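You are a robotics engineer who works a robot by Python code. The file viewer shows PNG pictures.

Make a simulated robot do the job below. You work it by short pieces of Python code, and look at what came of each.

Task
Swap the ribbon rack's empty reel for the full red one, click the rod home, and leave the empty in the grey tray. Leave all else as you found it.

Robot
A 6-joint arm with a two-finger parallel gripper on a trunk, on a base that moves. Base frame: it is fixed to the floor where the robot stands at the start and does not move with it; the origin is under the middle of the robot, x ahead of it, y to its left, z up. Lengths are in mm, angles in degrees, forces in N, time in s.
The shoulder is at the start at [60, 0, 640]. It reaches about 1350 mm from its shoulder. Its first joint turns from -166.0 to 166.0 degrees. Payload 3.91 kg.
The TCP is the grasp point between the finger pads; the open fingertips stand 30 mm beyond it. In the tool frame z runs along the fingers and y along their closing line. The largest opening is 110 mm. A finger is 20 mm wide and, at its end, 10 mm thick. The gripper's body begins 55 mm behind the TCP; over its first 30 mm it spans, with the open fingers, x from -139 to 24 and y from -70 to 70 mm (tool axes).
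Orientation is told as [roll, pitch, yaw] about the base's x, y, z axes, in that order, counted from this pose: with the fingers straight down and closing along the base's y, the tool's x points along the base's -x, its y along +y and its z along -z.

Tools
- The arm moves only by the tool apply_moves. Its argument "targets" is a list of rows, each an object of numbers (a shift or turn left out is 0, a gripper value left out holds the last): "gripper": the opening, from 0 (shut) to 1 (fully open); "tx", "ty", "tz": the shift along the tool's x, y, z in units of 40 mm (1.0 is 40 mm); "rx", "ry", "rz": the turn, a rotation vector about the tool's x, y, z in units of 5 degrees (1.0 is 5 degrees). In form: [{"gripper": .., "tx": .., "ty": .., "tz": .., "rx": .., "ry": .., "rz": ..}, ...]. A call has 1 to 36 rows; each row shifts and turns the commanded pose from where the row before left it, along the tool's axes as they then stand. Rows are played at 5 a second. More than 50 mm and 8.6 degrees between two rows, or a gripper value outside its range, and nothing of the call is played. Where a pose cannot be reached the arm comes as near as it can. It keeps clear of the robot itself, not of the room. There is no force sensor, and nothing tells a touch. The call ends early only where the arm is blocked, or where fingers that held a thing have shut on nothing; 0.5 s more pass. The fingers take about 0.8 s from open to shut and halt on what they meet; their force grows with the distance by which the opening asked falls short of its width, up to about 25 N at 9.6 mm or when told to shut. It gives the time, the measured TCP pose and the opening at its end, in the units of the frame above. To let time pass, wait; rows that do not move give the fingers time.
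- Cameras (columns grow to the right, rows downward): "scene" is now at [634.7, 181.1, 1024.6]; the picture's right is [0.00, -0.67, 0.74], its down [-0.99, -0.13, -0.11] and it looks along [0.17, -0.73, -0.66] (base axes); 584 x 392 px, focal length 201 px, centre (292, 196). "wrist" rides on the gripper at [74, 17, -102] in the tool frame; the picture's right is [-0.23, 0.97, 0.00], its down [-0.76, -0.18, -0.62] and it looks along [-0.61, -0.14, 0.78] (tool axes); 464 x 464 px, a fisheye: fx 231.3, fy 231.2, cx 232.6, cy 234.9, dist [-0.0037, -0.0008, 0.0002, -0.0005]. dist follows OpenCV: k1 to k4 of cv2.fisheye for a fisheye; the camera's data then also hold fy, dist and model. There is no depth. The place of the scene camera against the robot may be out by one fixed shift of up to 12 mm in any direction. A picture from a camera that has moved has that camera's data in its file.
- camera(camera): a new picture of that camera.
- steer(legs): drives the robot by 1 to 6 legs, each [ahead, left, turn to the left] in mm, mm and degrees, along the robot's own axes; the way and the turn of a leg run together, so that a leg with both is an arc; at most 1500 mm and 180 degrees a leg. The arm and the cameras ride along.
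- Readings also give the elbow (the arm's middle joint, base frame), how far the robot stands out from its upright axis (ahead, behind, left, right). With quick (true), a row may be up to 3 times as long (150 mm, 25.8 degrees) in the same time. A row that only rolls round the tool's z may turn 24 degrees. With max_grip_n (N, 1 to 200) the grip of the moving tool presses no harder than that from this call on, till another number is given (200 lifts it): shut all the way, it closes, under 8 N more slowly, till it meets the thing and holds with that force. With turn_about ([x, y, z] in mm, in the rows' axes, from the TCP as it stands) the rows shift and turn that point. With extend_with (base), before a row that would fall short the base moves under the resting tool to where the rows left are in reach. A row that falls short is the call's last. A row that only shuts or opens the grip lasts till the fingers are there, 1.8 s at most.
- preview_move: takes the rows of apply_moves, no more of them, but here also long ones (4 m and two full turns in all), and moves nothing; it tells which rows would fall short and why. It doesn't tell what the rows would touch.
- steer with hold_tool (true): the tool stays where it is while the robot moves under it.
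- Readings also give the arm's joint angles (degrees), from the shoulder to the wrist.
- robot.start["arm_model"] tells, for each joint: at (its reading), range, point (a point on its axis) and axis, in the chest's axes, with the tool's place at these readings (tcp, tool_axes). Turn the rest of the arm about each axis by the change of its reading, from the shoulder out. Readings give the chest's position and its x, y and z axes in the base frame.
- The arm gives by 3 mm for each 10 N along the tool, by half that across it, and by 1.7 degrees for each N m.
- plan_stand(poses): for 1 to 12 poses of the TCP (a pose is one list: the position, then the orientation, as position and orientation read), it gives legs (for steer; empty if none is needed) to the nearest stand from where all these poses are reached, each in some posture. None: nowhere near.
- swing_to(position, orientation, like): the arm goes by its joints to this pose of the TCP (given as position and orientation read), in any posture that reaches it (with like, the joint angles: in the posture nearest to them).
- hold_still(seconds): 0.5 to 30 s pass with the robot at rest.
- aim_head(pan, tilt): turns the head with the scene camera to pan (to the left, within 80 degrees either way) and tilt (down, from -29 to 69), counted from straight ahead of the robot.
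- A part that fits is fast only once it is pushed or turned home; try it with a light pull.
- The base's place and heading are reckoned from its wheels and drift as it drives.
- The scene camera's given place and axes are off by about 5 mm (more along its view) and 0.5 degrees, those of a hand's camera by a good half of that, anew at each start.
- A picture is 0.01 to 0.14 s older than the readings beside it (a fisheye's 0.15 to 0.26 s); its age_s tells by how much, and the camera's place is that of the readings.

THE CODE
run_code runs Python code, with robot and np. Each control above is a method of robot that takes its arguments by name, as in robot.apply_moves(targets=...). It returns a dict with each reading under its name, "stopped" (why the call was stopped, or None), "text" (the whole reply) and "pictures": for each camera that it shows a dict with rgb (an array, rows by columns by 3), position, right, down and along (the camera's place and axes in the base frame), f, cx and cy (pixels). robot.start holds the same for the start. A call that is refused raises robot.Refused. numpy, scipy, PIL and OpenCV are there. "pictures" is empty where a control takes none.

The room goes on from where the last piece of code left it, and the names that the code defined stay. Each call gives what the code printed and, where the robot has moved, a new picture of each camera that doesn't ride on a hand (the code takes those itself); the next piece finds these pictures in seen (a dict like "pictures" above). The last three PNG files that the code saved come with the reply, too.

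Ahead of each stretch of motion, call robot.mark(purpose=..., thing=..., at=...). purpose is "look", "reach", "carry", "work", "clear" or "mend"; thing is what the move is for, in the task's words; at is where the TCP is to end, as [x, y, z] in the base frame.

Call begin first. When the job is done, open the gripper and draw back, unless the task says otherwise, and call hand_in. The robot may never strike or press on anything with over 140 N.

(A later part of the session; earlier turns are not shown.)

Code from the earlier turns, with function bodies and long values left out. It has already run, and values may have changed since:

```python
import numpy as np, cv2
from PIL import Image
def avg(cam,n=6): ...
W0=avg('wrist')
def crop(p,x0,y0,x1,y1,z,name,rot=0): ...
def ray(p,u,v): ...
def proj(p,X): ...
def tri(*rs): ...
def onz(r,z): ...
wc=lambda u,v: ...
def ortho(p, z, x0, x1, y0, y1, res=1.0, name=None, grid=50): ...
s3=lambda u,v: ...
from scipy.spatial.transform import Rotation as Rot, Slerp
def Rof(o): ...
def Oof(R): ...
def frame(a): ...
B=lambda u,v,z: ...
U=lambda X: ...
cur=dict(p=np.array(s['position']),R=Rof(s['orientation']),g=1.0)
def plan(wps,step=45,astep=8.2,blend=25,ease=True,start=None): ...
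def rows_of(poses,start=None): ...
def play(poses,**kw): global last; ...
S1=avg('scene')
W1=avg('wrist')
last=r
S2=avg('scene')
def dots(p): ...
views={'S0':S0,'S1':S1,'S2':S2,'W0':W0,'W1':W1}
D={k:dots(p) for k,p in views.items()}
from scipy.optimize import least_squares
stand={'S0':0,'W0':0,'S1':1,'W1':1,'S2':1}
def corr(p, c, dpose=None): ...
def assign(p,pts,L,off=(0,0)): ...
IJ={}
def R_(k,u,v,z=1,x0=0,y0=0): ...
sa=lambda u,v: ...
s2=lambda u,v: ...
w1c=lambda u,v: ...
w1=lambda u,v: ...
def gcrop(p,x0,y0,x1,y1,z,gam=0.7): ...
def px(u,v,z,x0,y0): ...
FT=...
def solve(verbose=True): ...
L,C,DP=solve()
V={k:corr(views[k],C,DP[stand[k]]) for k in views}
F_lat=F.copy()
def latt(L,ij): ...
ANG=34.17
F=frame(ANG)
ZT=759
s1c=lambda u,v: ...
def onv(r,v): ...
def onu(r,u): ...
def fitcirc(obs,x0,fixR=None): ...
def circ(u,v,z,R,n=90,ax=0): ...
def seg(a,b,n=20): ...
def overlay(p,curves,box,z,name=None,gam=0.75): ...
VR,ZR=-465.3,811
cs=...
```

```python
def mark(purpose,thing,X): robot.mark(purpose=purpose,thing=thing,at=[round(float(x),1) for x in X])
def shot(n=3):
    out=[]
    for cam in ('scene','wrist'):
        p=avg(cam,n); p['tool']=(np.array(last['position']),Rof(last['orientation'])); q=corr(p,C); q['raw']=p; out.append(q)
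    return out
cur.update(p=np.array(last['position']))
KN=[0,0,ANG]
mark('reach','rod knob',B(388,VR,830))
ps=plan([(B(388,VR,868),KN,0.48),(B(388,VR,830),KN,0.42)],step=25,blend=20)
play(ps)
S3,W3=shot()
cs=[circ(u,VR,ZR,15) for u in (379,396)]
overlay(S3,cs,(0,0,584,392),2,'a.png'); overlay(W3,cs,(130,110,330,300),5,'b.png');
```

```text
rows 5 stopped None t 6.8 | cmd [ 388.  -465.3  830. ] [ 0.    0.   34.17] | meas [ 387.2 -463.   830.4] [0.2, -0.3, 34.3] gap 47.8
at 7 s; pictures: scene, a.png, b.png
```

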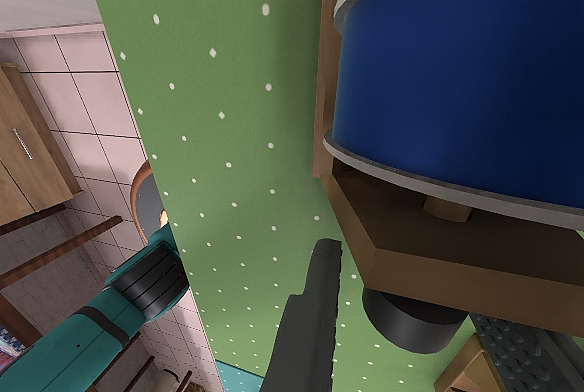

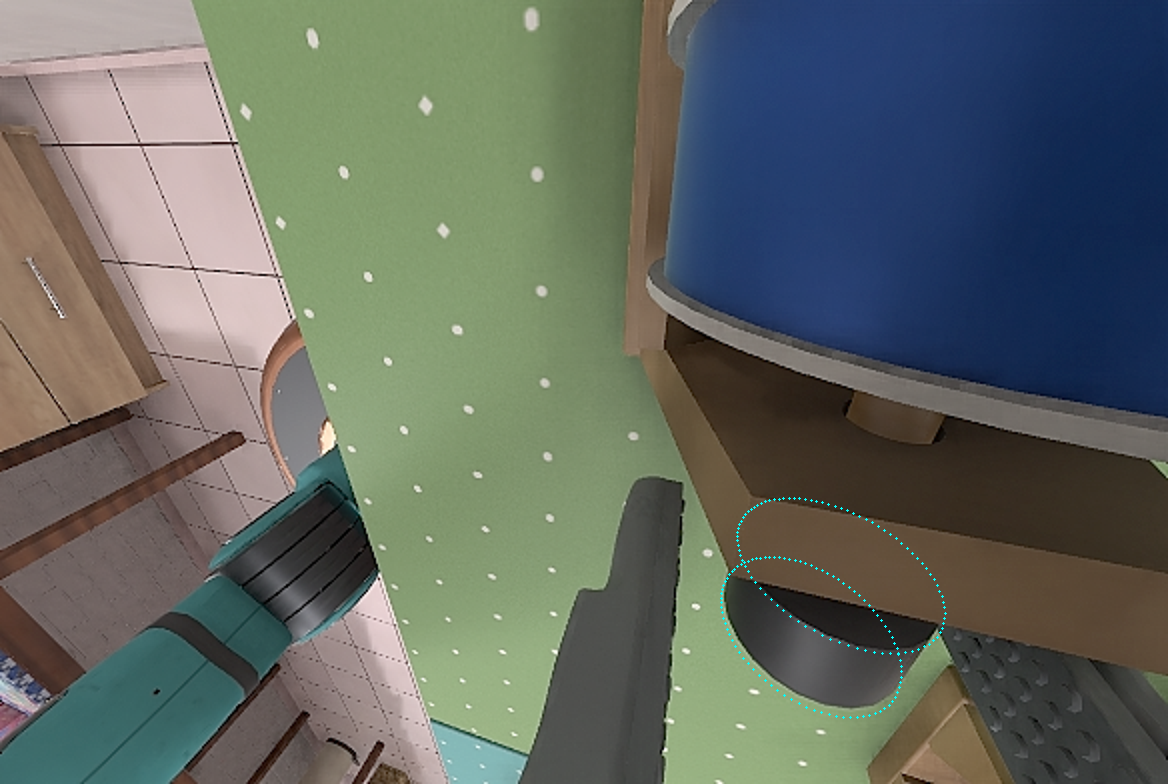

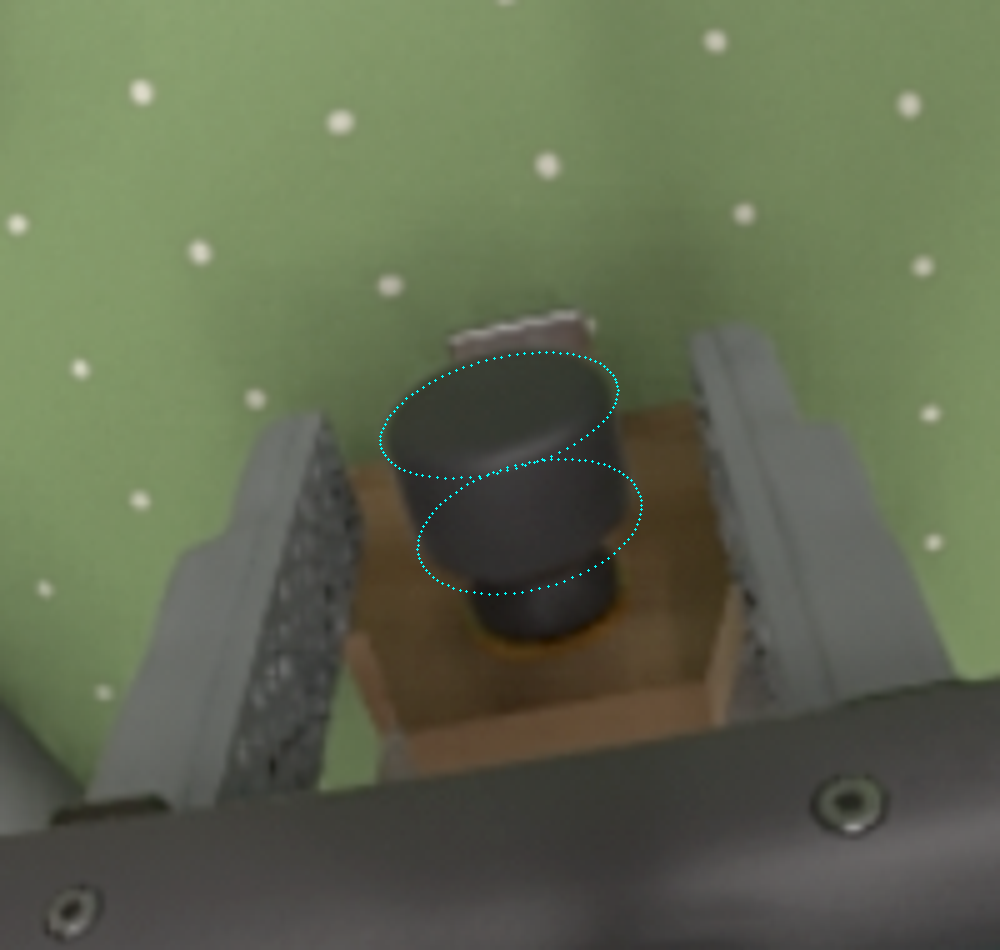

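```python
def refine(qs,verbose=True):
    # tool pose correction from cloth dots
    obs=[]
    for q in qs:
        d=dots(q)
        if len(d)==0: continue
        ij=assign(q,d,L); e=np.linalg.norm(np.array([onz(ray(q,*a),L[0]) for a in d])-latt(L,ij),axis=1)
        obs.append((q['raw'],d[e<9],ij[e<9]))
    def res(x):
        return np.concatenate([((proj(corr(p,C,x),latt(L,ij))-d)/0.4).ravel() for p,d,ij in obs if len(d)]+[x/np.array([2,2,2,.4,.4,.4])])
    so=least_squares(res,np.zeros(6),loss='soft_l1'); x=so.x
    t=qs[0]['raw']['tool']
    if verbose: print('n',[len(o[1]) for o in obs],'rms',round(float(np.sqrt((so.fun**2).mean())*.4),2),'dpos',U(x[:3]),'drot',U(x[3:]),'-> tcp',U(t[0]+x[:3]),Oof(Rot.from_rotvec(np.radians(x[3:])).as_matrix()@t[1]))
    out=[]
    for q in qs:
        n=corr(q['raw'],C,x); n['raw']=q['raw']; n['tcp']=(t[0]+x[:3],Rot.from_rotvec(np.radians(x[3:])).as_matrix()@t[1]); out.append(n)
    return out
S3,W3=refine([S3,W3])
print(last['text'])
cs=[circ(u,VR,ZR,15) for u in (379,396)]+[circ(453.5+d,VR,810,35,300) for d in (-13,-11.5,11.5)]
overlay(S3,cs,(0,0,584,392),2,'a.png');
```

```text
n [47, 68] rms 0.9 dpos [-0.32  0.58  1.28] drot [-0.19 -0.16 -0.12] -> tcp [ 386.88 -462.41  831.68] [ 0.01 -0.46 34.18]
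t: 6.8
position: [580.4, -165.6, 830.4]
orientation: [0.2, -0.3, 34.3]
finger_gap: 47.8
joint angles: [17.8, -1.5, 0.0, 117.1, 0.4, 64.1, -52.2]
elbow: [91.3, -9.2, 1233.2]
joints allow a turn about the tool's z of: [220.0, -120.0]
robot x, y, heading: [-1.0, 2.8, 0.2]
stands out: [687.0, 305.0, 305.0, 305.0]
chest position: [63.1, 0.8, 639.1]
chest axes: [[1.0, 0.0, -0.0028], [0.0, 1.0, 0.0006], [0.0028, -0.0006, 1.0]]
head pan, tilt: [14.9, 27.9]
at 7 s; pictures: a.png
```

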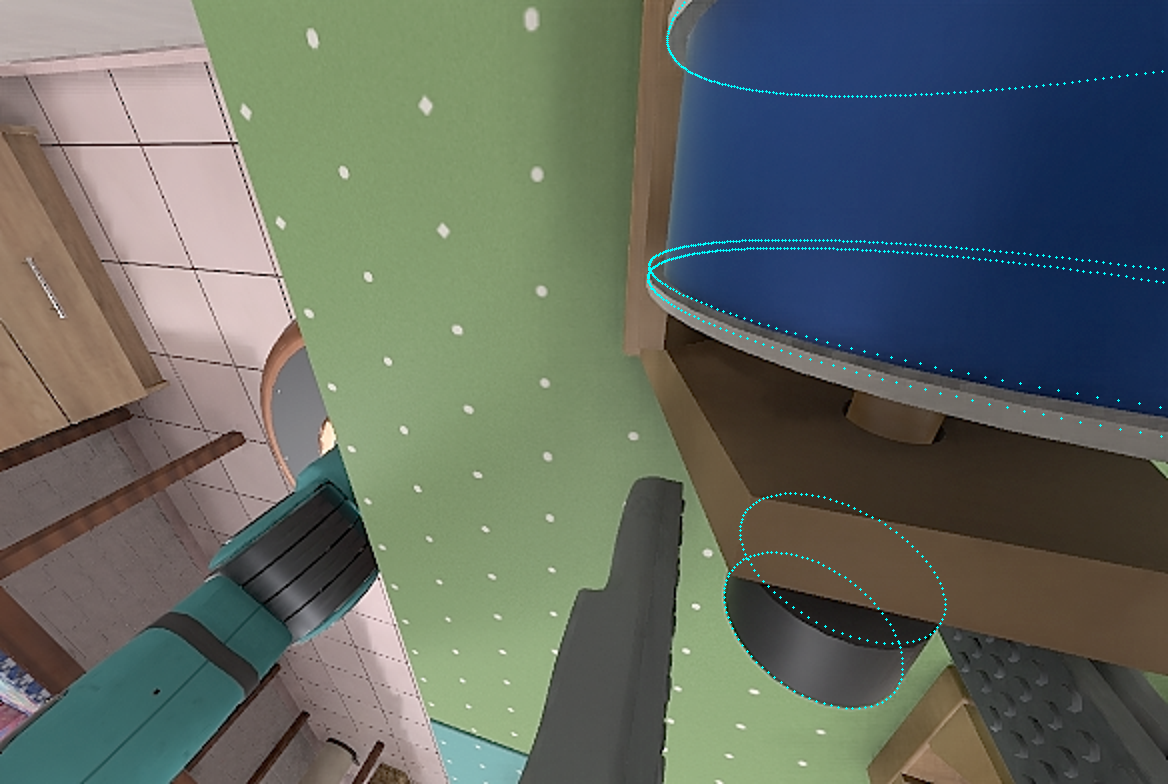

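```python
S3,W3=shot()
a,=refine([S3]); b,=refine([W3])
for q in (a,b):
    d=dots(q); ij=assign(q,d,L); e=np.linalg.norm(proj(q,latt(L,ij))-d,axis=1); print(np.sort(e)[::-1][:8],np.median(e))
print(S3['raw']['position'],W3['raw']['position'])
t=S3['raw']['tool']
for q in (S3,W3): print(t[1].T@(q['raw']['position']-t[0]), 100*t[1].T@q['raw']['along'])
for q in (S2,W1,W0): t=q['tool']; print(t[1].T@(q['position']-t[0]), 100*t[1].T@q['along'])
```

```text
n [47] rms 0.18 dpos [0.4  0.16 0.58] drot [0.05 0.01 0.03] -> tcp [ 387.6  -462.84  830.98] [ 0.25 -0.29 34.33]
n [68] rms 0.17 dpos [-0.81  0.65  3.58] drot [0.29 0.05 0.04] -> tcp [ 386.39 -462.34  833.98] [ 0.49 -0.25 34.33]
[14.84 13.71  0.43  0.4   0.4   0.38  0.38  0.37] 0.2603344917971789
[0.42 0.37 0.34 0.3  0.3  0.3  0.29 0.29] 0.21118626770784743
[ 614.  -111.2  860. ] [ 511.7 -193.4  932.3]
[-58.57  26.11 -29.2 ] [46.9  22.72 85.35]
[  71.88   16.11 -102.22] [-60.66 -14.35  78.2 ]
[-57.21  27.81 -28.9 ] [46.87 22.7  85.37]
[  73.68   17.23 -101.77] [-60.59 -14.1   78.29]
[  71.88   17.7  -101.77] [-60.71 -14.16  78.19]
at 7 s; pictures: none, as the robot has not moved
```

```python
last=robot.hold_still(seconds=0.5); print(last['t'],U(last['position']),last['orientation'],last['finger_gap'])
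S3,W3=shot()
a,=refine([S3]); b,=refine([W3])
t=S3['raw']['tool']
for q in (S3,W3): print(t[1].T@(q['raw']['position']-t[0]), q['raw']['age_s'])
```

```text
7.3 [ 387.17 -462.86  830.2 ] [0.2, -0.3, 34.3] 47.8
n [47] rms 0.18 dpos [0.42 0.1  0.63] drot [ 0.04 -0.    0.02] -> tcp [ 387.59 -462.76  830.83] [ 0.24 -0.3  34.32]
n [70] rms 0.16 dpos [-0.54  0.46  0.83] drot [0.26 0.04 0.04] -> tcp [ 386.63 -462.39  831.03] [ 0.46 -0.26 34.34]
[-58.57  26.11 -29.2 ] 0.033
[  71.86   15.97 -102.22] 0.236
at 7 s; pictures: scene
```

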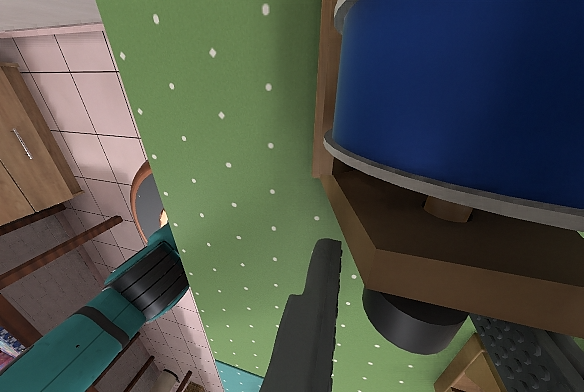

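```python
mark('reach','rod knob',B(388,VR,832))
play([(B(388.3,VR-1.0,832.2),Rof(KN),0.34)])
print(last['joint angles'])
S3,W3=shot(); a,=refine([S3]); b,=refine([W3])
```

```text
rows 1 stopped None t 8.0 | cmd [ 388.3 -466.3  832.2] [ 0.    0.   34.17] | meas [ 389.52 -464.21  832.2 ] [0.2, -0.2, 34.3] gap 37.7
[17.9, -1.3, 0.0, 116.8, 0.4, 64.4, -52.3]
n [50] rms 0.18 dpos [0.5  0.16 0.56] drot [0.06 0.02 0.03] -> tcp [ 390.02 -464.05  832.76] [ 0.26 -0.18 34.33]
n [70] rms 0.16 dpos [ 0.21 -0.3   1.1 ] drot [ 0.19 -0.    0.01] -> tcp [ 389.72 -464.51  833.3 ] [ 0.39 -0.2  34.31]
at 8 s; pictures: scene
```

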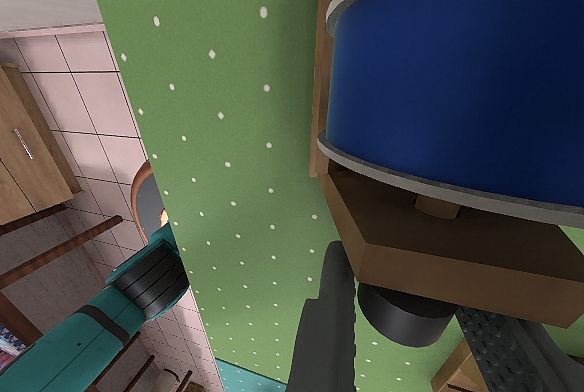

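```python
mark('work','rod',B(281,VR,832))
play([(cur['p'],cur['R'],0.0)])
if 24<last['finger_gap']<32:
    ds=np.cumsum([3,5,8,14,18,18,18,14,7,3])
    play([(B(388.8-d,VR-1.0+0.3*d/108,832.2),Rof(KN),0.0) for d in ds])
print(last['joint angles'])
S4,W4=shot(); S4,=refine([S4]); W4,=refine([W4])
cs=[circ(u-108,VR,ZR,15) for u in (379,396)]+[circ(uc+d,VR,810,35,200) for uc in (453.5,501.5) for d in (-12,12)]
overlay(S4,cs,(0,0,584,392),2,'a.png'); overlay(W4,cs,(0,0,464,330),3,'b.png');
```

```text
rows 1 stopped None t 8.7 | cmd [ 388.3 -466.3  832.2] [ 0.    0.   34.17] | meas [ 387.54 -465.88  832.4 ] [0.1, -0.2, 34.3] gap 28.5
rows 10 stopped None t 11.1 | cmd [ 280.8 -466.   832.2] [ 0.    0.   34.17] | meas [ 279.88 -466.89  834.2 ] [0.0, 0.0, 34.2] gap 28.5
[27.9, -7.0, 0.0, 122.4, 0.2, 64.5, -62.3]
n [45] rms 0.2 dpos [1.1  0.06 0.63] drot [ 0.1  -0.03  0.02] -> tcp [ 280.98 -466.83  834.83] [ 0.1  -0.03 34.22]
n [72] rms 0.18 dpos [ 2.   -0.37  1.27] drot [0.23 0.08 0.05] -> tcp [ 281.88 -467.26  835.47] [ 0.23  0.08 34.25]
at 11 s; pictures: scene, a.png, b.png
```

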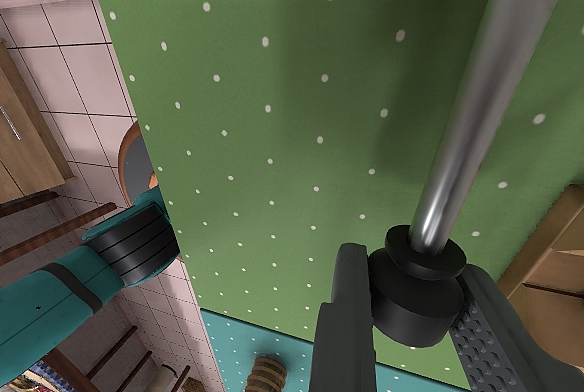

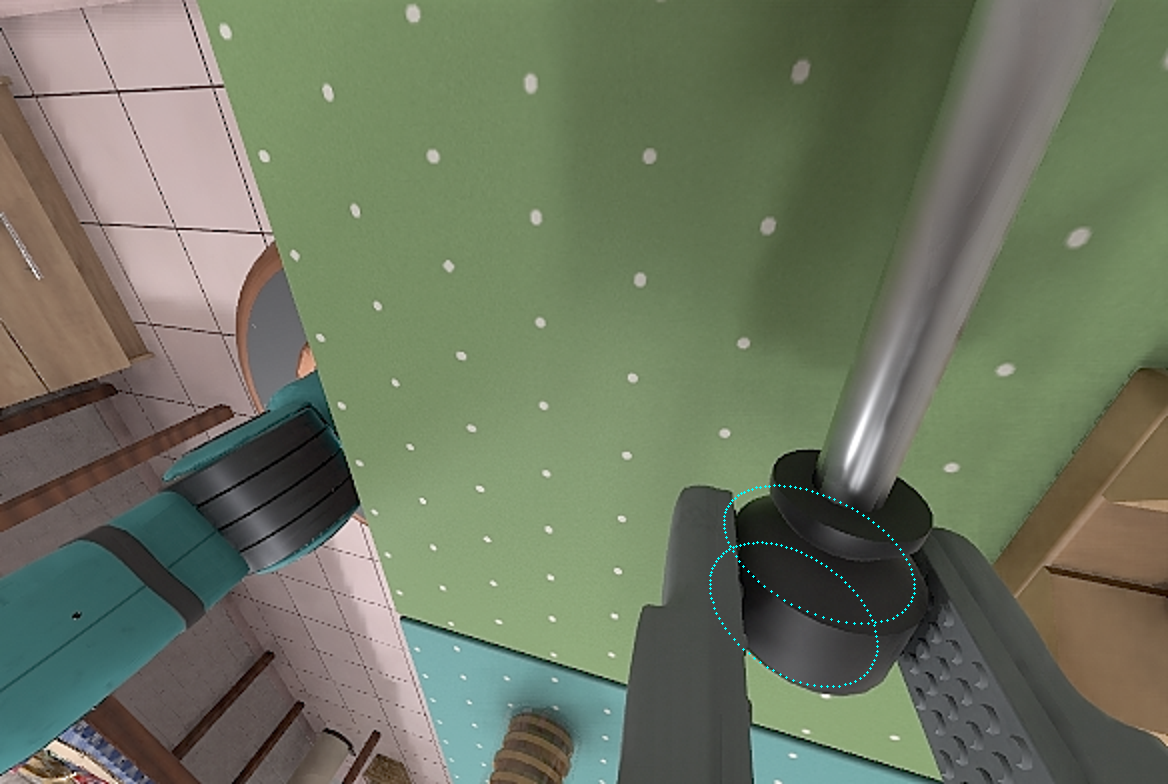

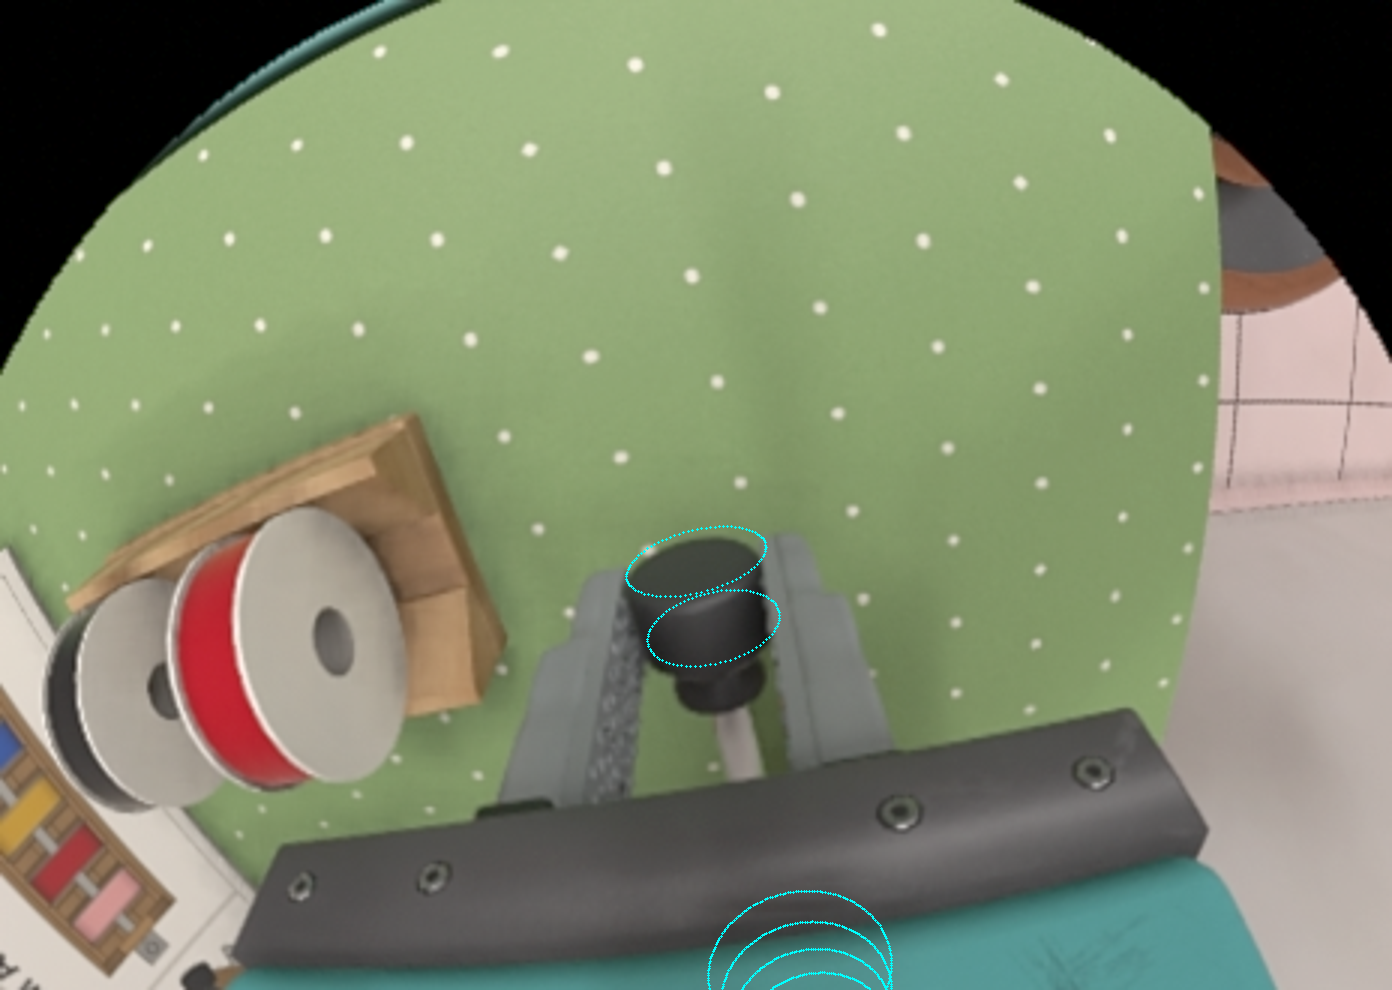

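```python
mark('clear','rod knob',B(281,VR,829))
p=B(280.8,VR,828.5)
play([(p,Rof(KN),0.0),(p,Rof(KN),0.26),(p,Rof(KN),0.40)])
S5,W5=shot(); S5,=refine([S5]); W5,=refine([W5])
cs=[circ(u-107,VR,808,15) for u in (379,396)]
overlay(S5,cs,(0,0,584,392),2,'a.png'); overlay(W5,cs,(0,130,280,290),6,'b.png');
```

```text
rows 3 stopped None t 11.7 | cmd [ 280.8 -465.3  828.5] [ 0.    0.   34.17] | meas [ 280.11 -466.2   830.7 ] [0.1, -0.1, 34.5] gap 43.7
n [51] rms 0.22 dpos [0.97 0.1  0.78] drot [ 0.05 -0.03 -0.01] -> tcp [ 281.08 -466.11  831.48] [ 0.15 -0.13 34.49]
n [70] rms 0.22 dpos [-0.42 -0.3   1.39] drot [ 0.22  0.06 -0.01] -> tcp [ 279.69 -466.5   832.09] [ 0.32 -0.04 34.49]
at 12 s; pictures: scene, a.png, b.png
```

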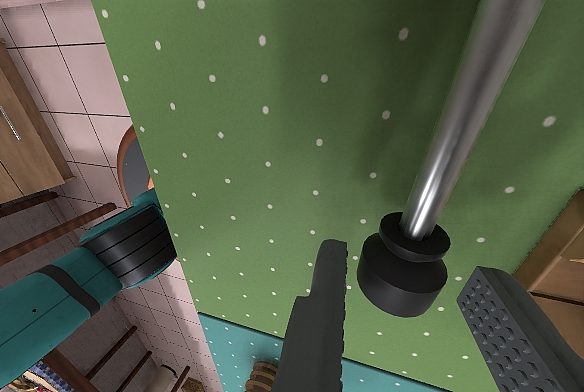

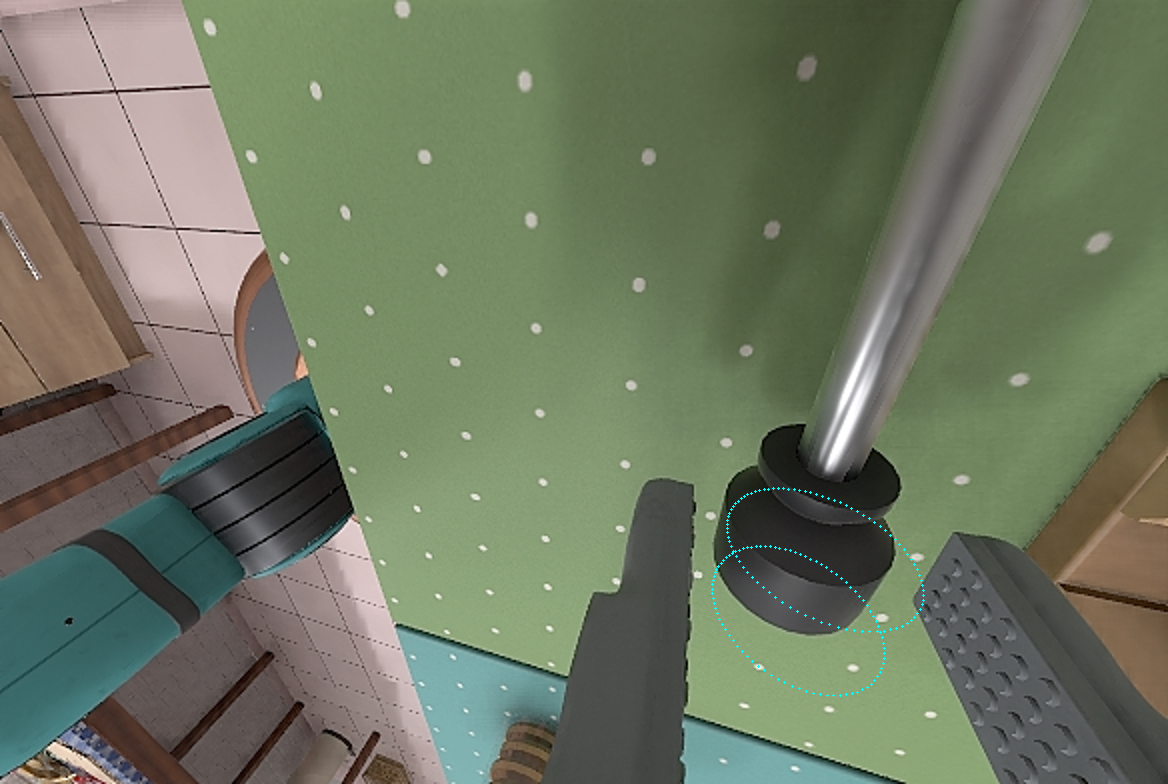

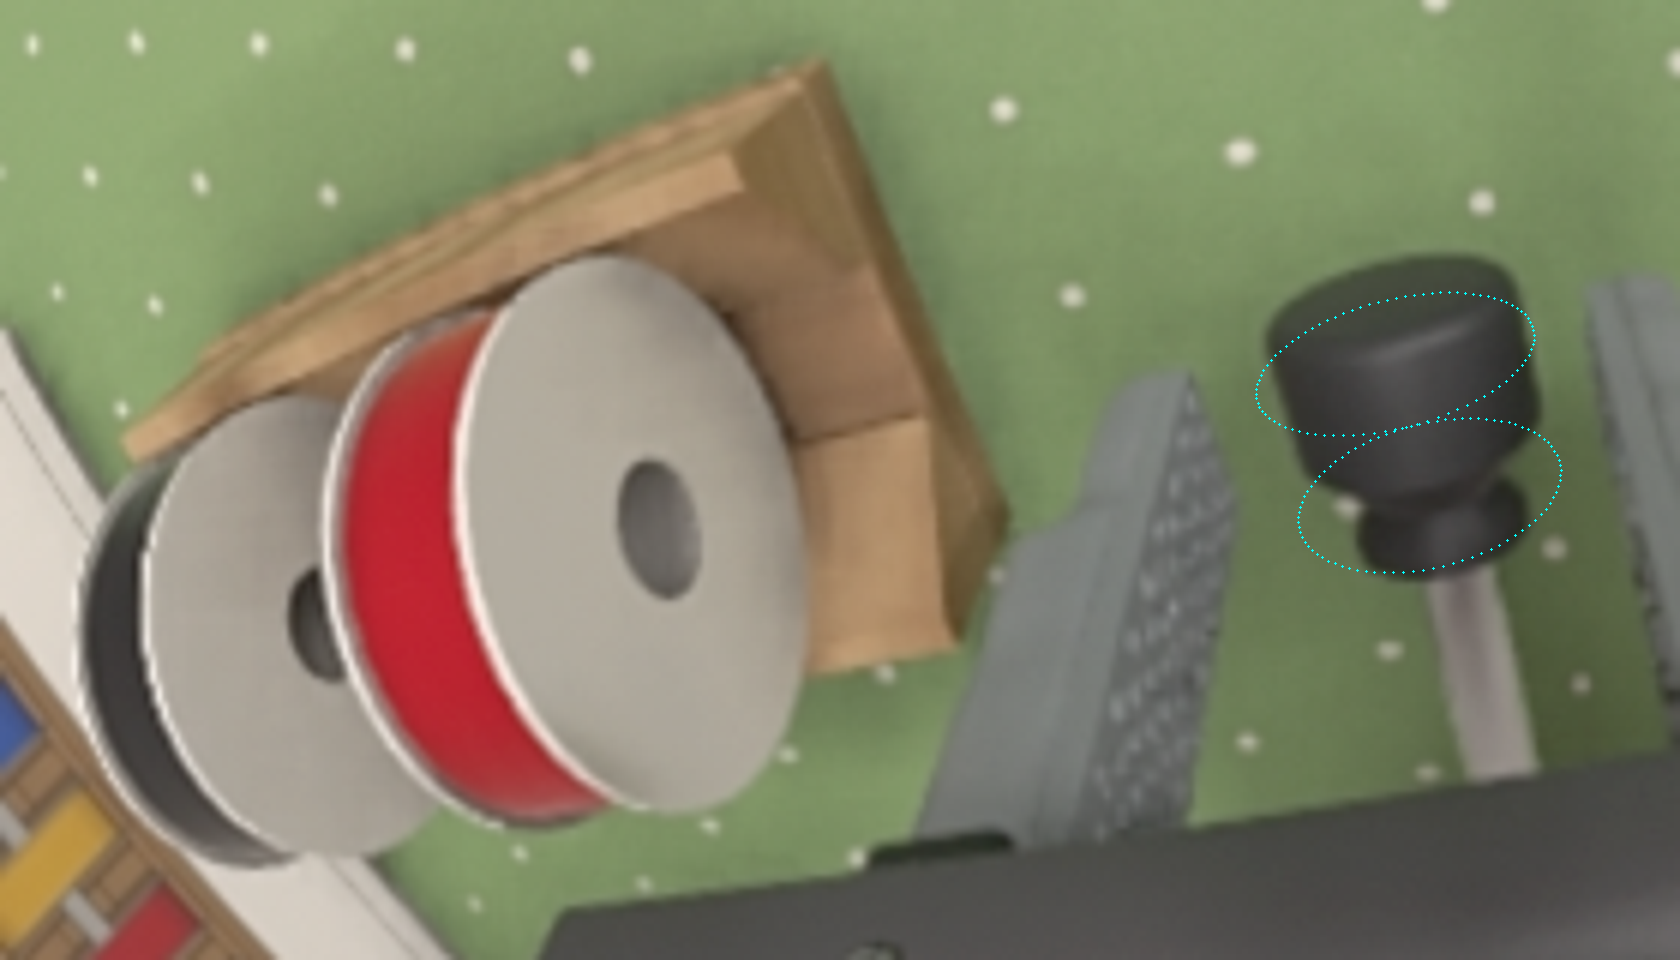

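```python
S6,W6=shot(); S6,=refine([S6]); W6,=refine([W6])
print(np.abs(S6['rgb'].astype(float)-S5['rgb']).max(), np.abs(S6['rgb'].astype(float)-S5['rgb'])[200:330,340:470].mean())
def rodmodel(uc,v,z):
    c=np.array([uc,v,z]); piv=np.array([418,VR,ZR]); a=(piv-c)/np.linalg.norm(piv-c)
    e1=np.cross([0,0,1],a); e1/=np.linalg.norm(e1); e2=np.cross(a,e1); t=np.linspace(0,2*np.pi,80)[:,None]
    return [c+a*d+R*(np.cos(t)*e1+np.sin(t)*e2) for d,R in ((-7.5,15),(8.5,15),(22,10),(60,5))]
X,e=tri(ray(S6,*px(803,552,2,0,0)),ray(W6,*px(1402,380,6,0,130))); print(U(X),e)
cs=rodmodel(*U(X))
overlay(S6,cs,(290,0,584,392),3,'a.png'); overlay(W6,cs,(160,130,300,290),6,'b.png');
```

```text
n [51] rms 0.21 dpos [0.97 0.1  0.78] drot [ 0.05 -0.03 -0.01] -> tcp [ 281.08 -466.11  831.48] [ 0.15 -0.13 34.49]
n [70] rms 0.23 dpos [-0.42 -0.29  1.39] drot [ 0.22  0.06 -0.01] -> tcp [ 279.69 -466.5   832.09] [ 0.32 -0.04 34.49]
3.0 0.5033530571992111
[ 279.14 -466.45  799.98] [0.5, 0.5]
at 12 s; pictures: a.png, b.png
```

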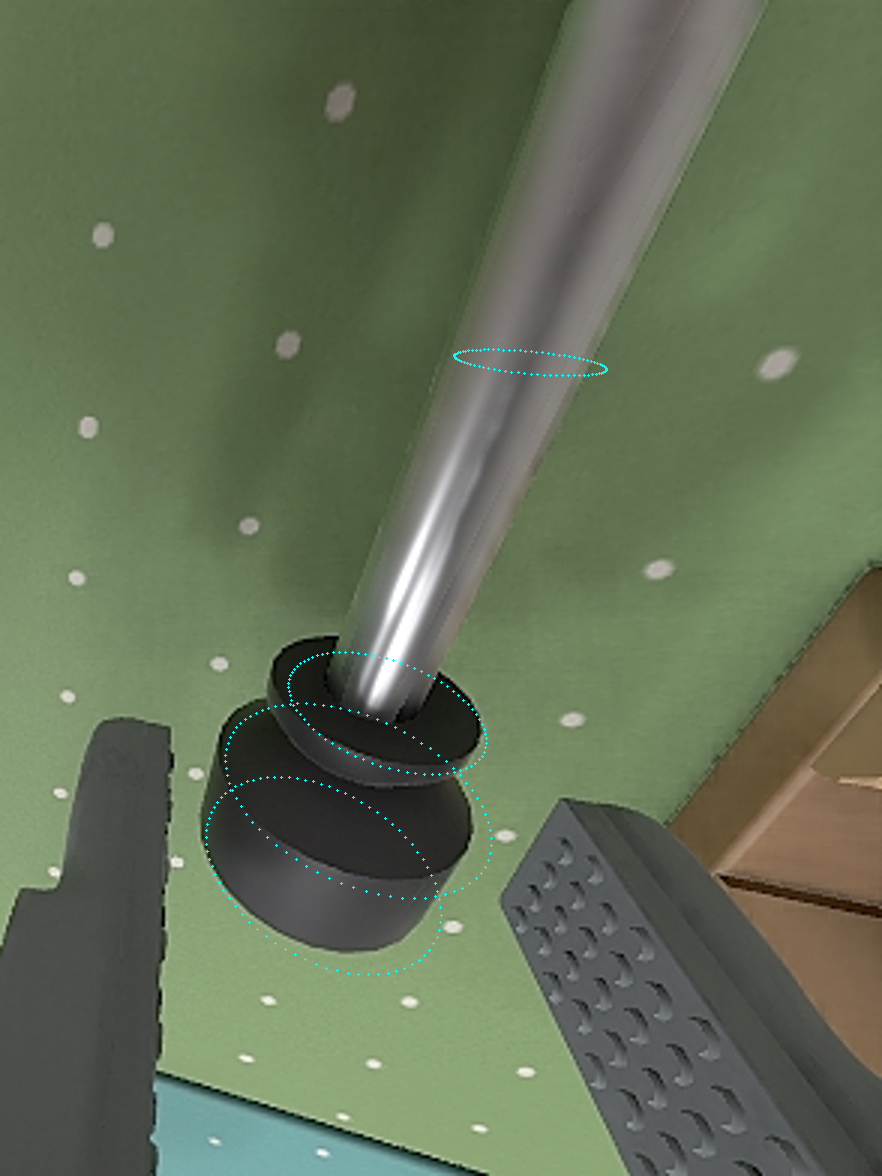

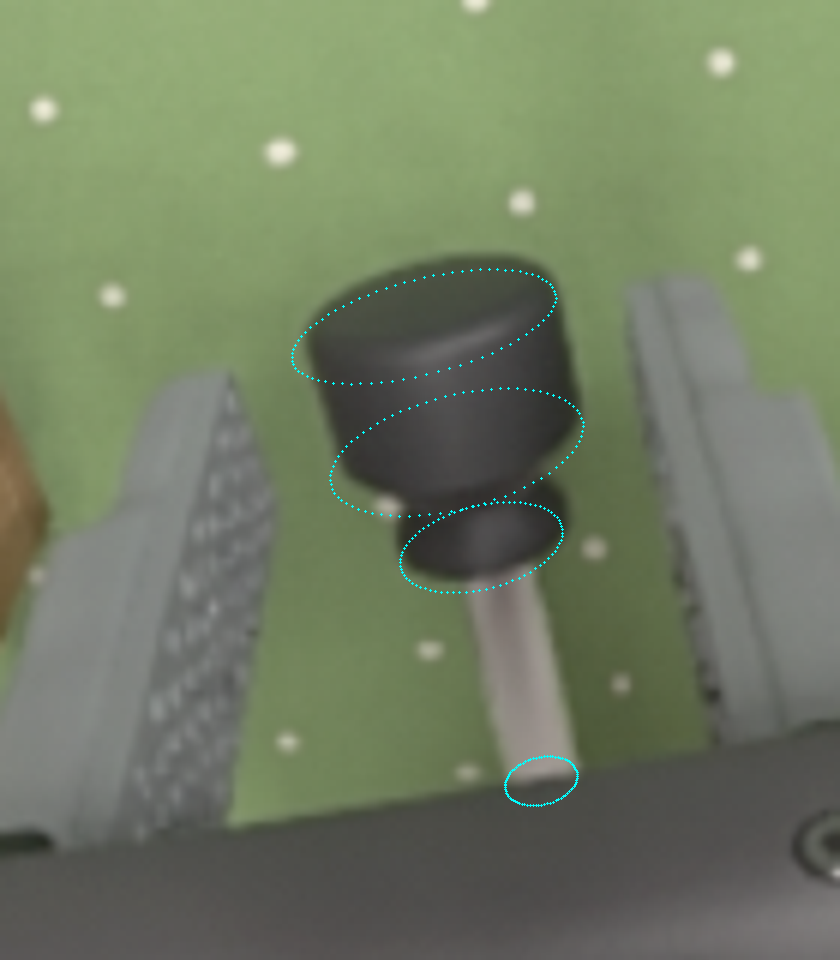

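```python
RE=[0,0,ANG-90]; UE=549.5
mark('reach','empty reel',B(UE,VR,853))
ps=plan([(B(281,VR,850),KN,0.40),(B(300,VR,905),[0,0,ANG-15],0.40),(B(UE,VR,905),RE,0.34)],step=35,blend=25)
print(robot.preview_move(targets=rows_of(ps))['text'])
play(ps+[ps[-1]])
S7,W7=shot(); S7,=refine([S7]); W7,=refine([W7])
cs=[circ(uc+d,VR,810,35,120) for uc in (453.5,501.5,549.5,597.5) for d in (-12,12)]
overlay(S7,cs,(0,0,584,392),3,'a.png'); overlay(W7,cs,(100,80,420,300),5,'b.png');
```

```text
every row is in reach
rows 15 stopped None t 15.2 | cmd [ 549.5 -465.3  905. ] [  0.     0.   -55.83] | meas [ 550.69 -467.5   905.8 ] [0.0, 0.0, -55.8] gap 37.4
n [32] rms 0.21 dpos [3.06 3.69 0.56] drot [ 0.02 -0.13 -0.03] -> tcp [ 553.75 -463.81  906.36] [  0.13   0.02 -55.83]
n [99] rms 0.16 dpos [-1.72  0.62  1.45] drot [ 0.09 -0.36  0.06] -> tcp [ 548.98 -466.88  907.25] [  0.36   0.09 -55.74]
at 15 s; pictures: scene, a.png, b.png
```

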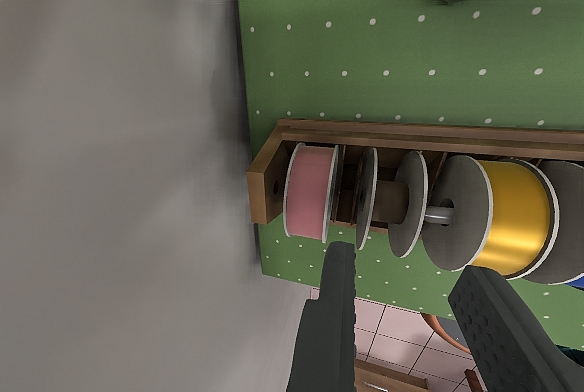

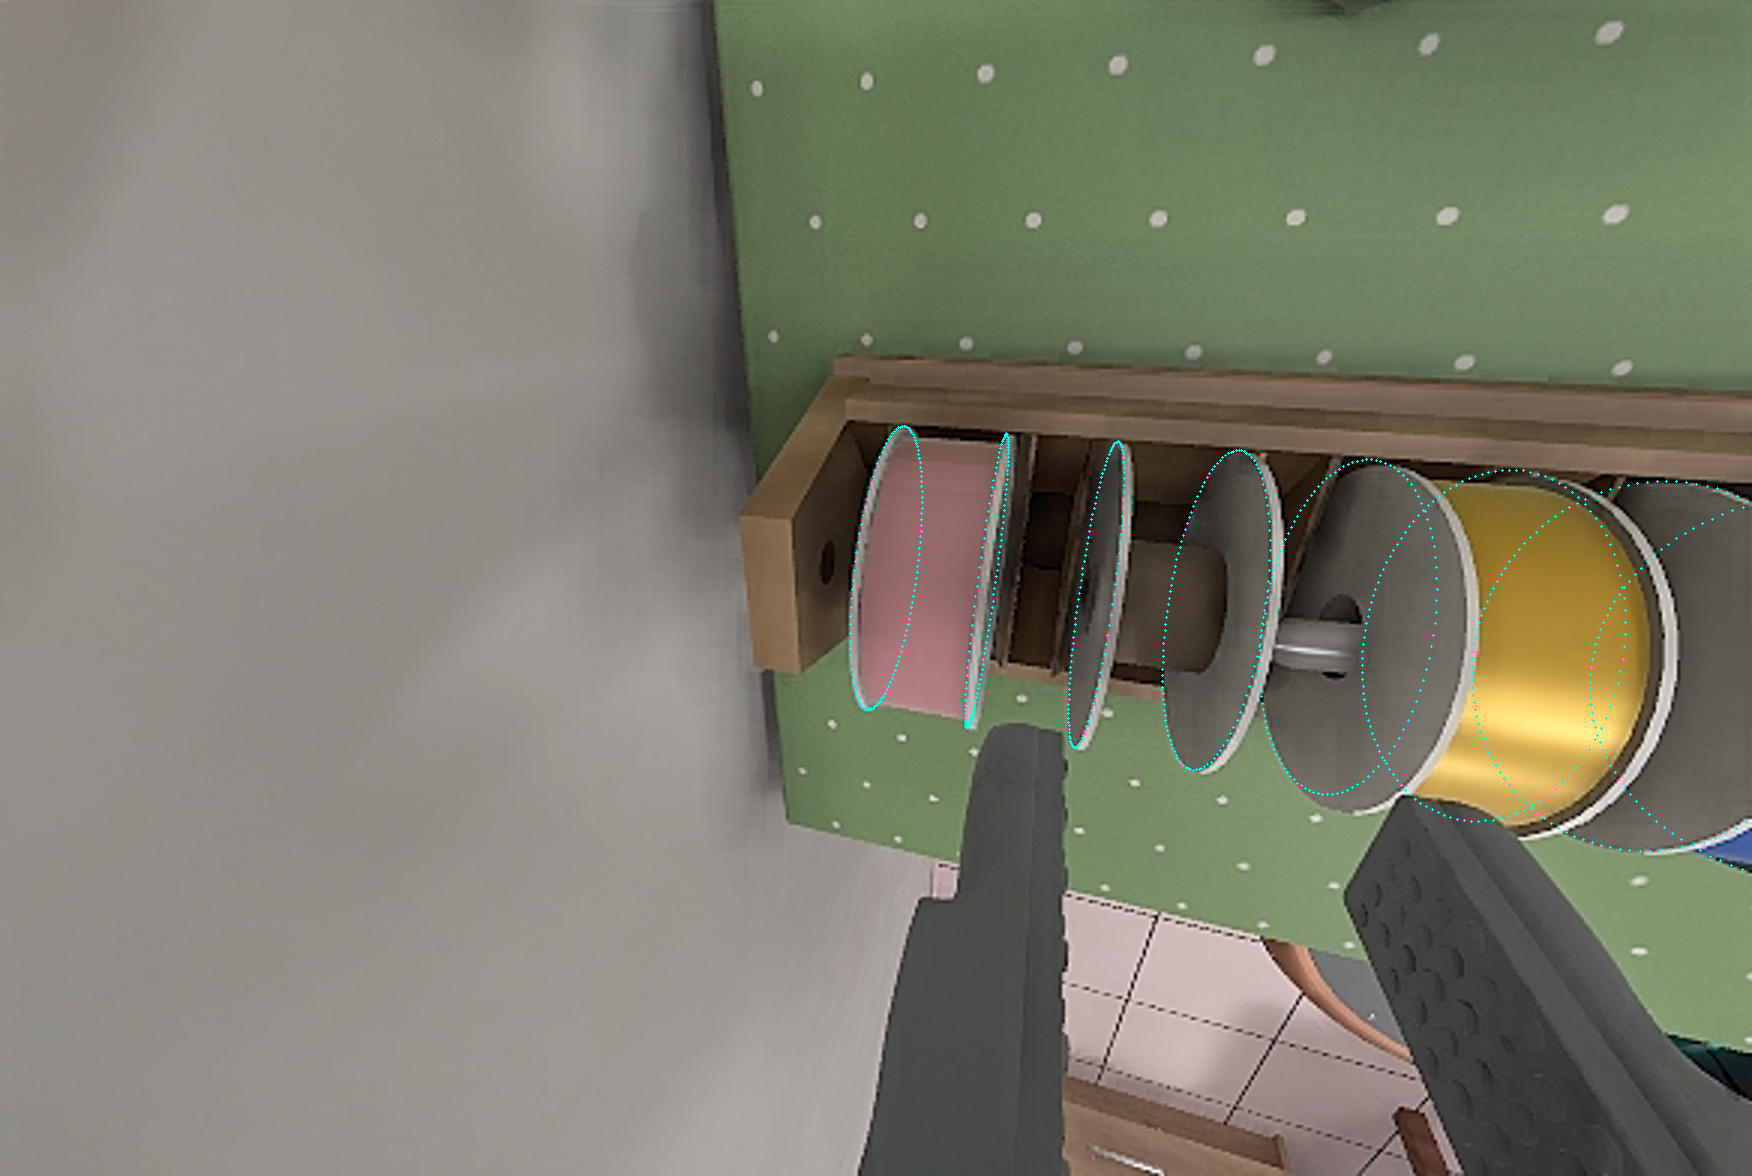

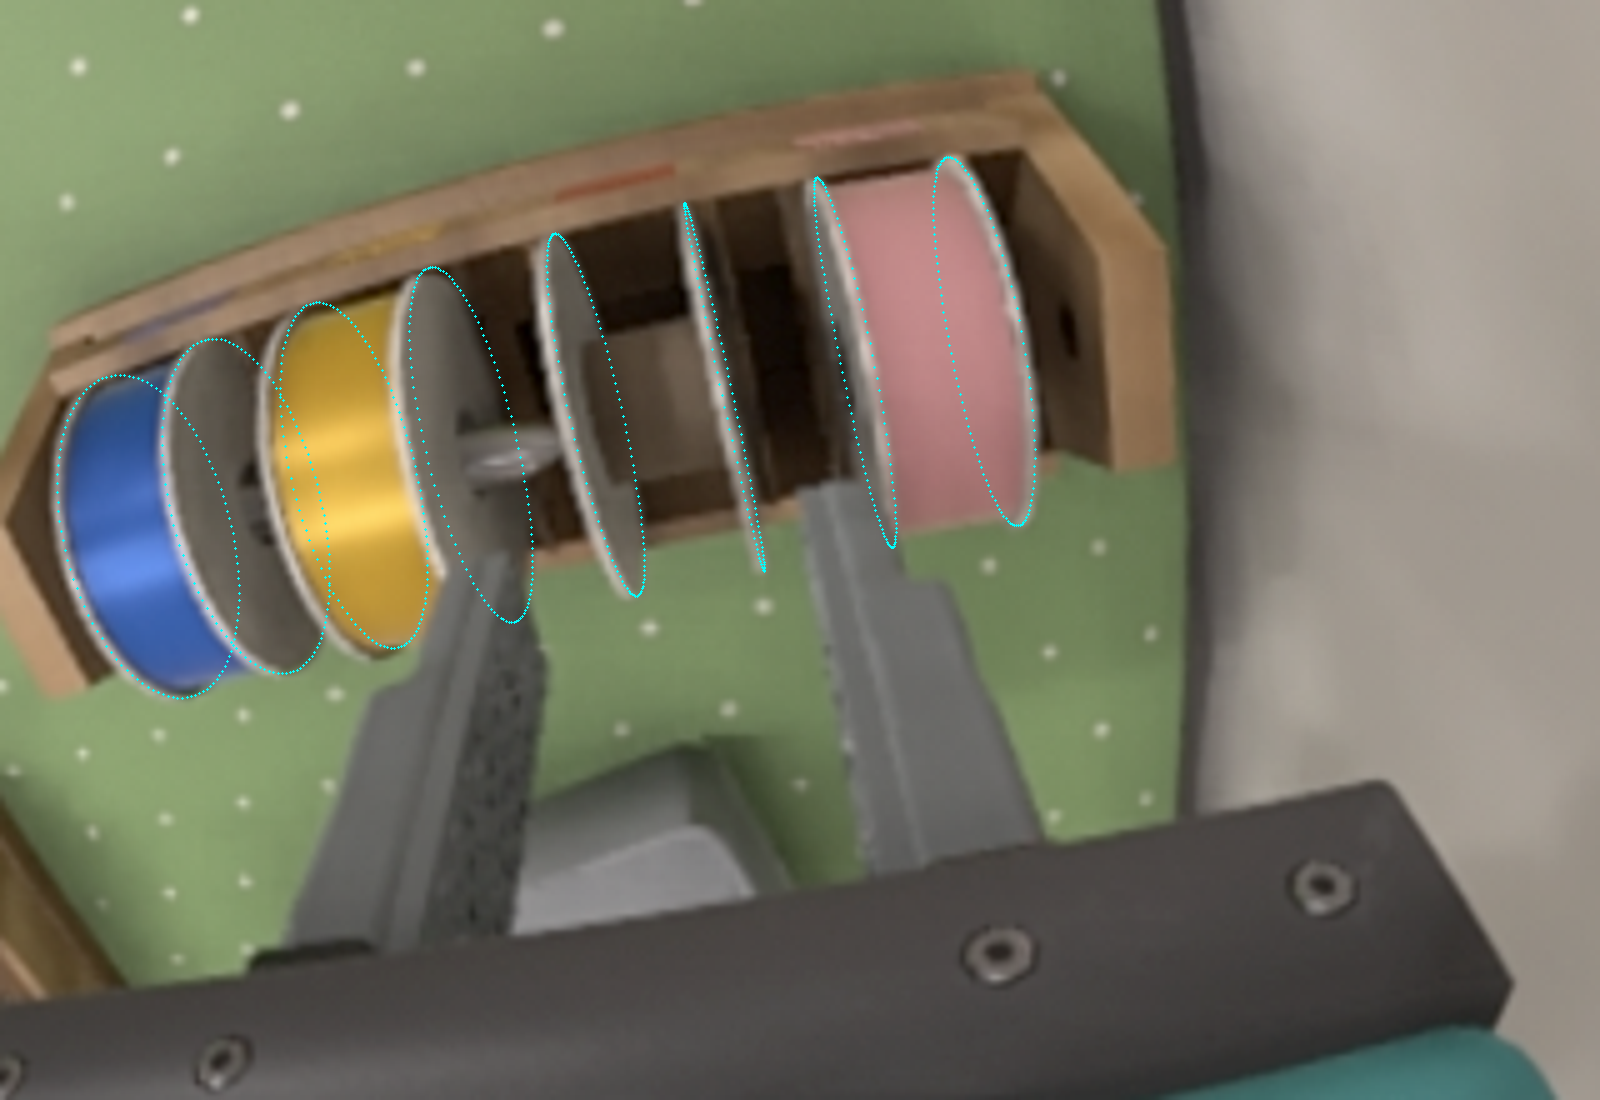

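```python
def addview(name,q,st):
    d=dots(q); ij=assign(q,d,L); e=np.linalg.norm(proj(q,latt(L,ij))-d,axis=1)
    views[name]=q['raw']; stand[name]=st; D[name]=d[e<1.5]; IJ[name]=ij[e<1.5]
addview('S6',S6,2); addview('W6',W6,2); addview('S7',S7,3); addview('W7',W7,3)
L,C,DP=solve(); print()
V={k:corr(views[k],C,DP[stand[k]]) for k in views}
S7,=refine([S7]); W7,=refine([W7])
# finger profile
t=views['S2']['tool']; q=corr(views['S2'],C)
for a in [(972,714),(893,730),(850,860),(805,868),(750,1010),(672,1172)]:
    o,d=ray(q,*px(*a,3,0,0)); o=t[1].T@(o-t[0]); d=t[1].T@d; X=o+d*(-9.5-o[0])/d[0]; print('finger',X[1]-30.85,X[2])
X,e=tri(ray(S7,*px(1300,644,3,0,0)),ray(W7,*px(520,450,5,100,80))); print('rod',U(X),e)
Image.fromarray(np.hstack([gcrop(S7,405,185,475,245,12),gcrop(W7,175,140,245,200,12)])).save('a.png')
for n,a,b in [('far in-back',(792,517),(1113,470)),('far in-front',(800,670),(1100,255)),('far out-back',(743,515),(1173,460)),('far out-front',(756,667),(1165,245))]:
    X,e=tri(ray(S7,*px(*a,3,0,0)),ray(W7,*px(*b,5,100,80))); print(n,U(X),e)
```

```text
L [ 759.13   29.77   29.99  443.5  -298.04    0.8 ] [0.84 0.05 0.05 0.4  0.39 0.05]
[[-1.08  2.08 -6.53]
 [-0.42 -0.06 -0.11]
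 [ 0.87 -2.99 -4.29]
 [-0.06 -0.28 -0.75]
 [-2.89  2.18  2.01]
 [ 0.33 -0.98  8.3 ]]
[[0.18 0.5  0.63]
 [0.06 0.04 0.04]
 [1.36 2.51 0.44]
 [0.04 0.05 0.02]
 [2.42 1.53 4.21]
 [0.08 0.08 4.23]]
[ 9.6   0.9  30.24]
[[-0.4   0.12 -1.1  -0.14 -0.05 -0.02]
 [ 0.62 -0.13  0.14 -0.03  0.07 -0.01]
 [ 0.08 -0.25  0.28 -0.02 -0.03 -0.06]
 [-0.26  0.26  0.48  0.15  0.03  0.  ]]
[[ 1.55  1.35  0.69  0.3   0.24  0.17  0.09  0.66  0.85  0.12]
 [ 0.18  0.78  0.89 -1.18 -0.74 -1.64 -1.39  0.02  0.13 -0.03]]
S0 0.15; W0 0.34; S2 0.24; W1 0.28; S1 0.23; S6 0.32; W6 0.28; S7 0.23; W7 0.17; 
n [32] rms 0.17 dpos [-0.02  0.82  0.45] drot [-0.01 -0.04 -0.01] -> tcp [ 550.68 -466.68  906.25] [  0.04  -0.01 -55.81]
n [99] rms 0.14 dpos [-0.25 -0.17  0.73] drot [ 0.32 -0.13 -0.  ] -> tcp [ 550.45 -467.67  906.53] [  0.13   0.32 -55.8 ]
finger 1.1906147396122435 30.42771602065391
finger 11.010588662876081 24.151300103163024
finger 10.397792347251993 3.2524444515122823
finger 14.592082917242728 1.0639158346525264
finger 14.018781535154865 -12.88253559281268
finger 14.5929115324518 -23.714230884742612
rod [ 523.51 -465.44  820.57] [0.9, 0.9]
far in-back [ 628.51 -485.48  831.82] [0.3, 0.3]
far in-front [ 628.84 -445.44  831.74] [0.2, 0.2]
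far out-back [ 639.98 -484.88  832.37] [0.4, 0.4]
far out-front [ 640.32 -444.65  832.61] [0.2, 0.2]
at 15 s; pictures: a.png
```

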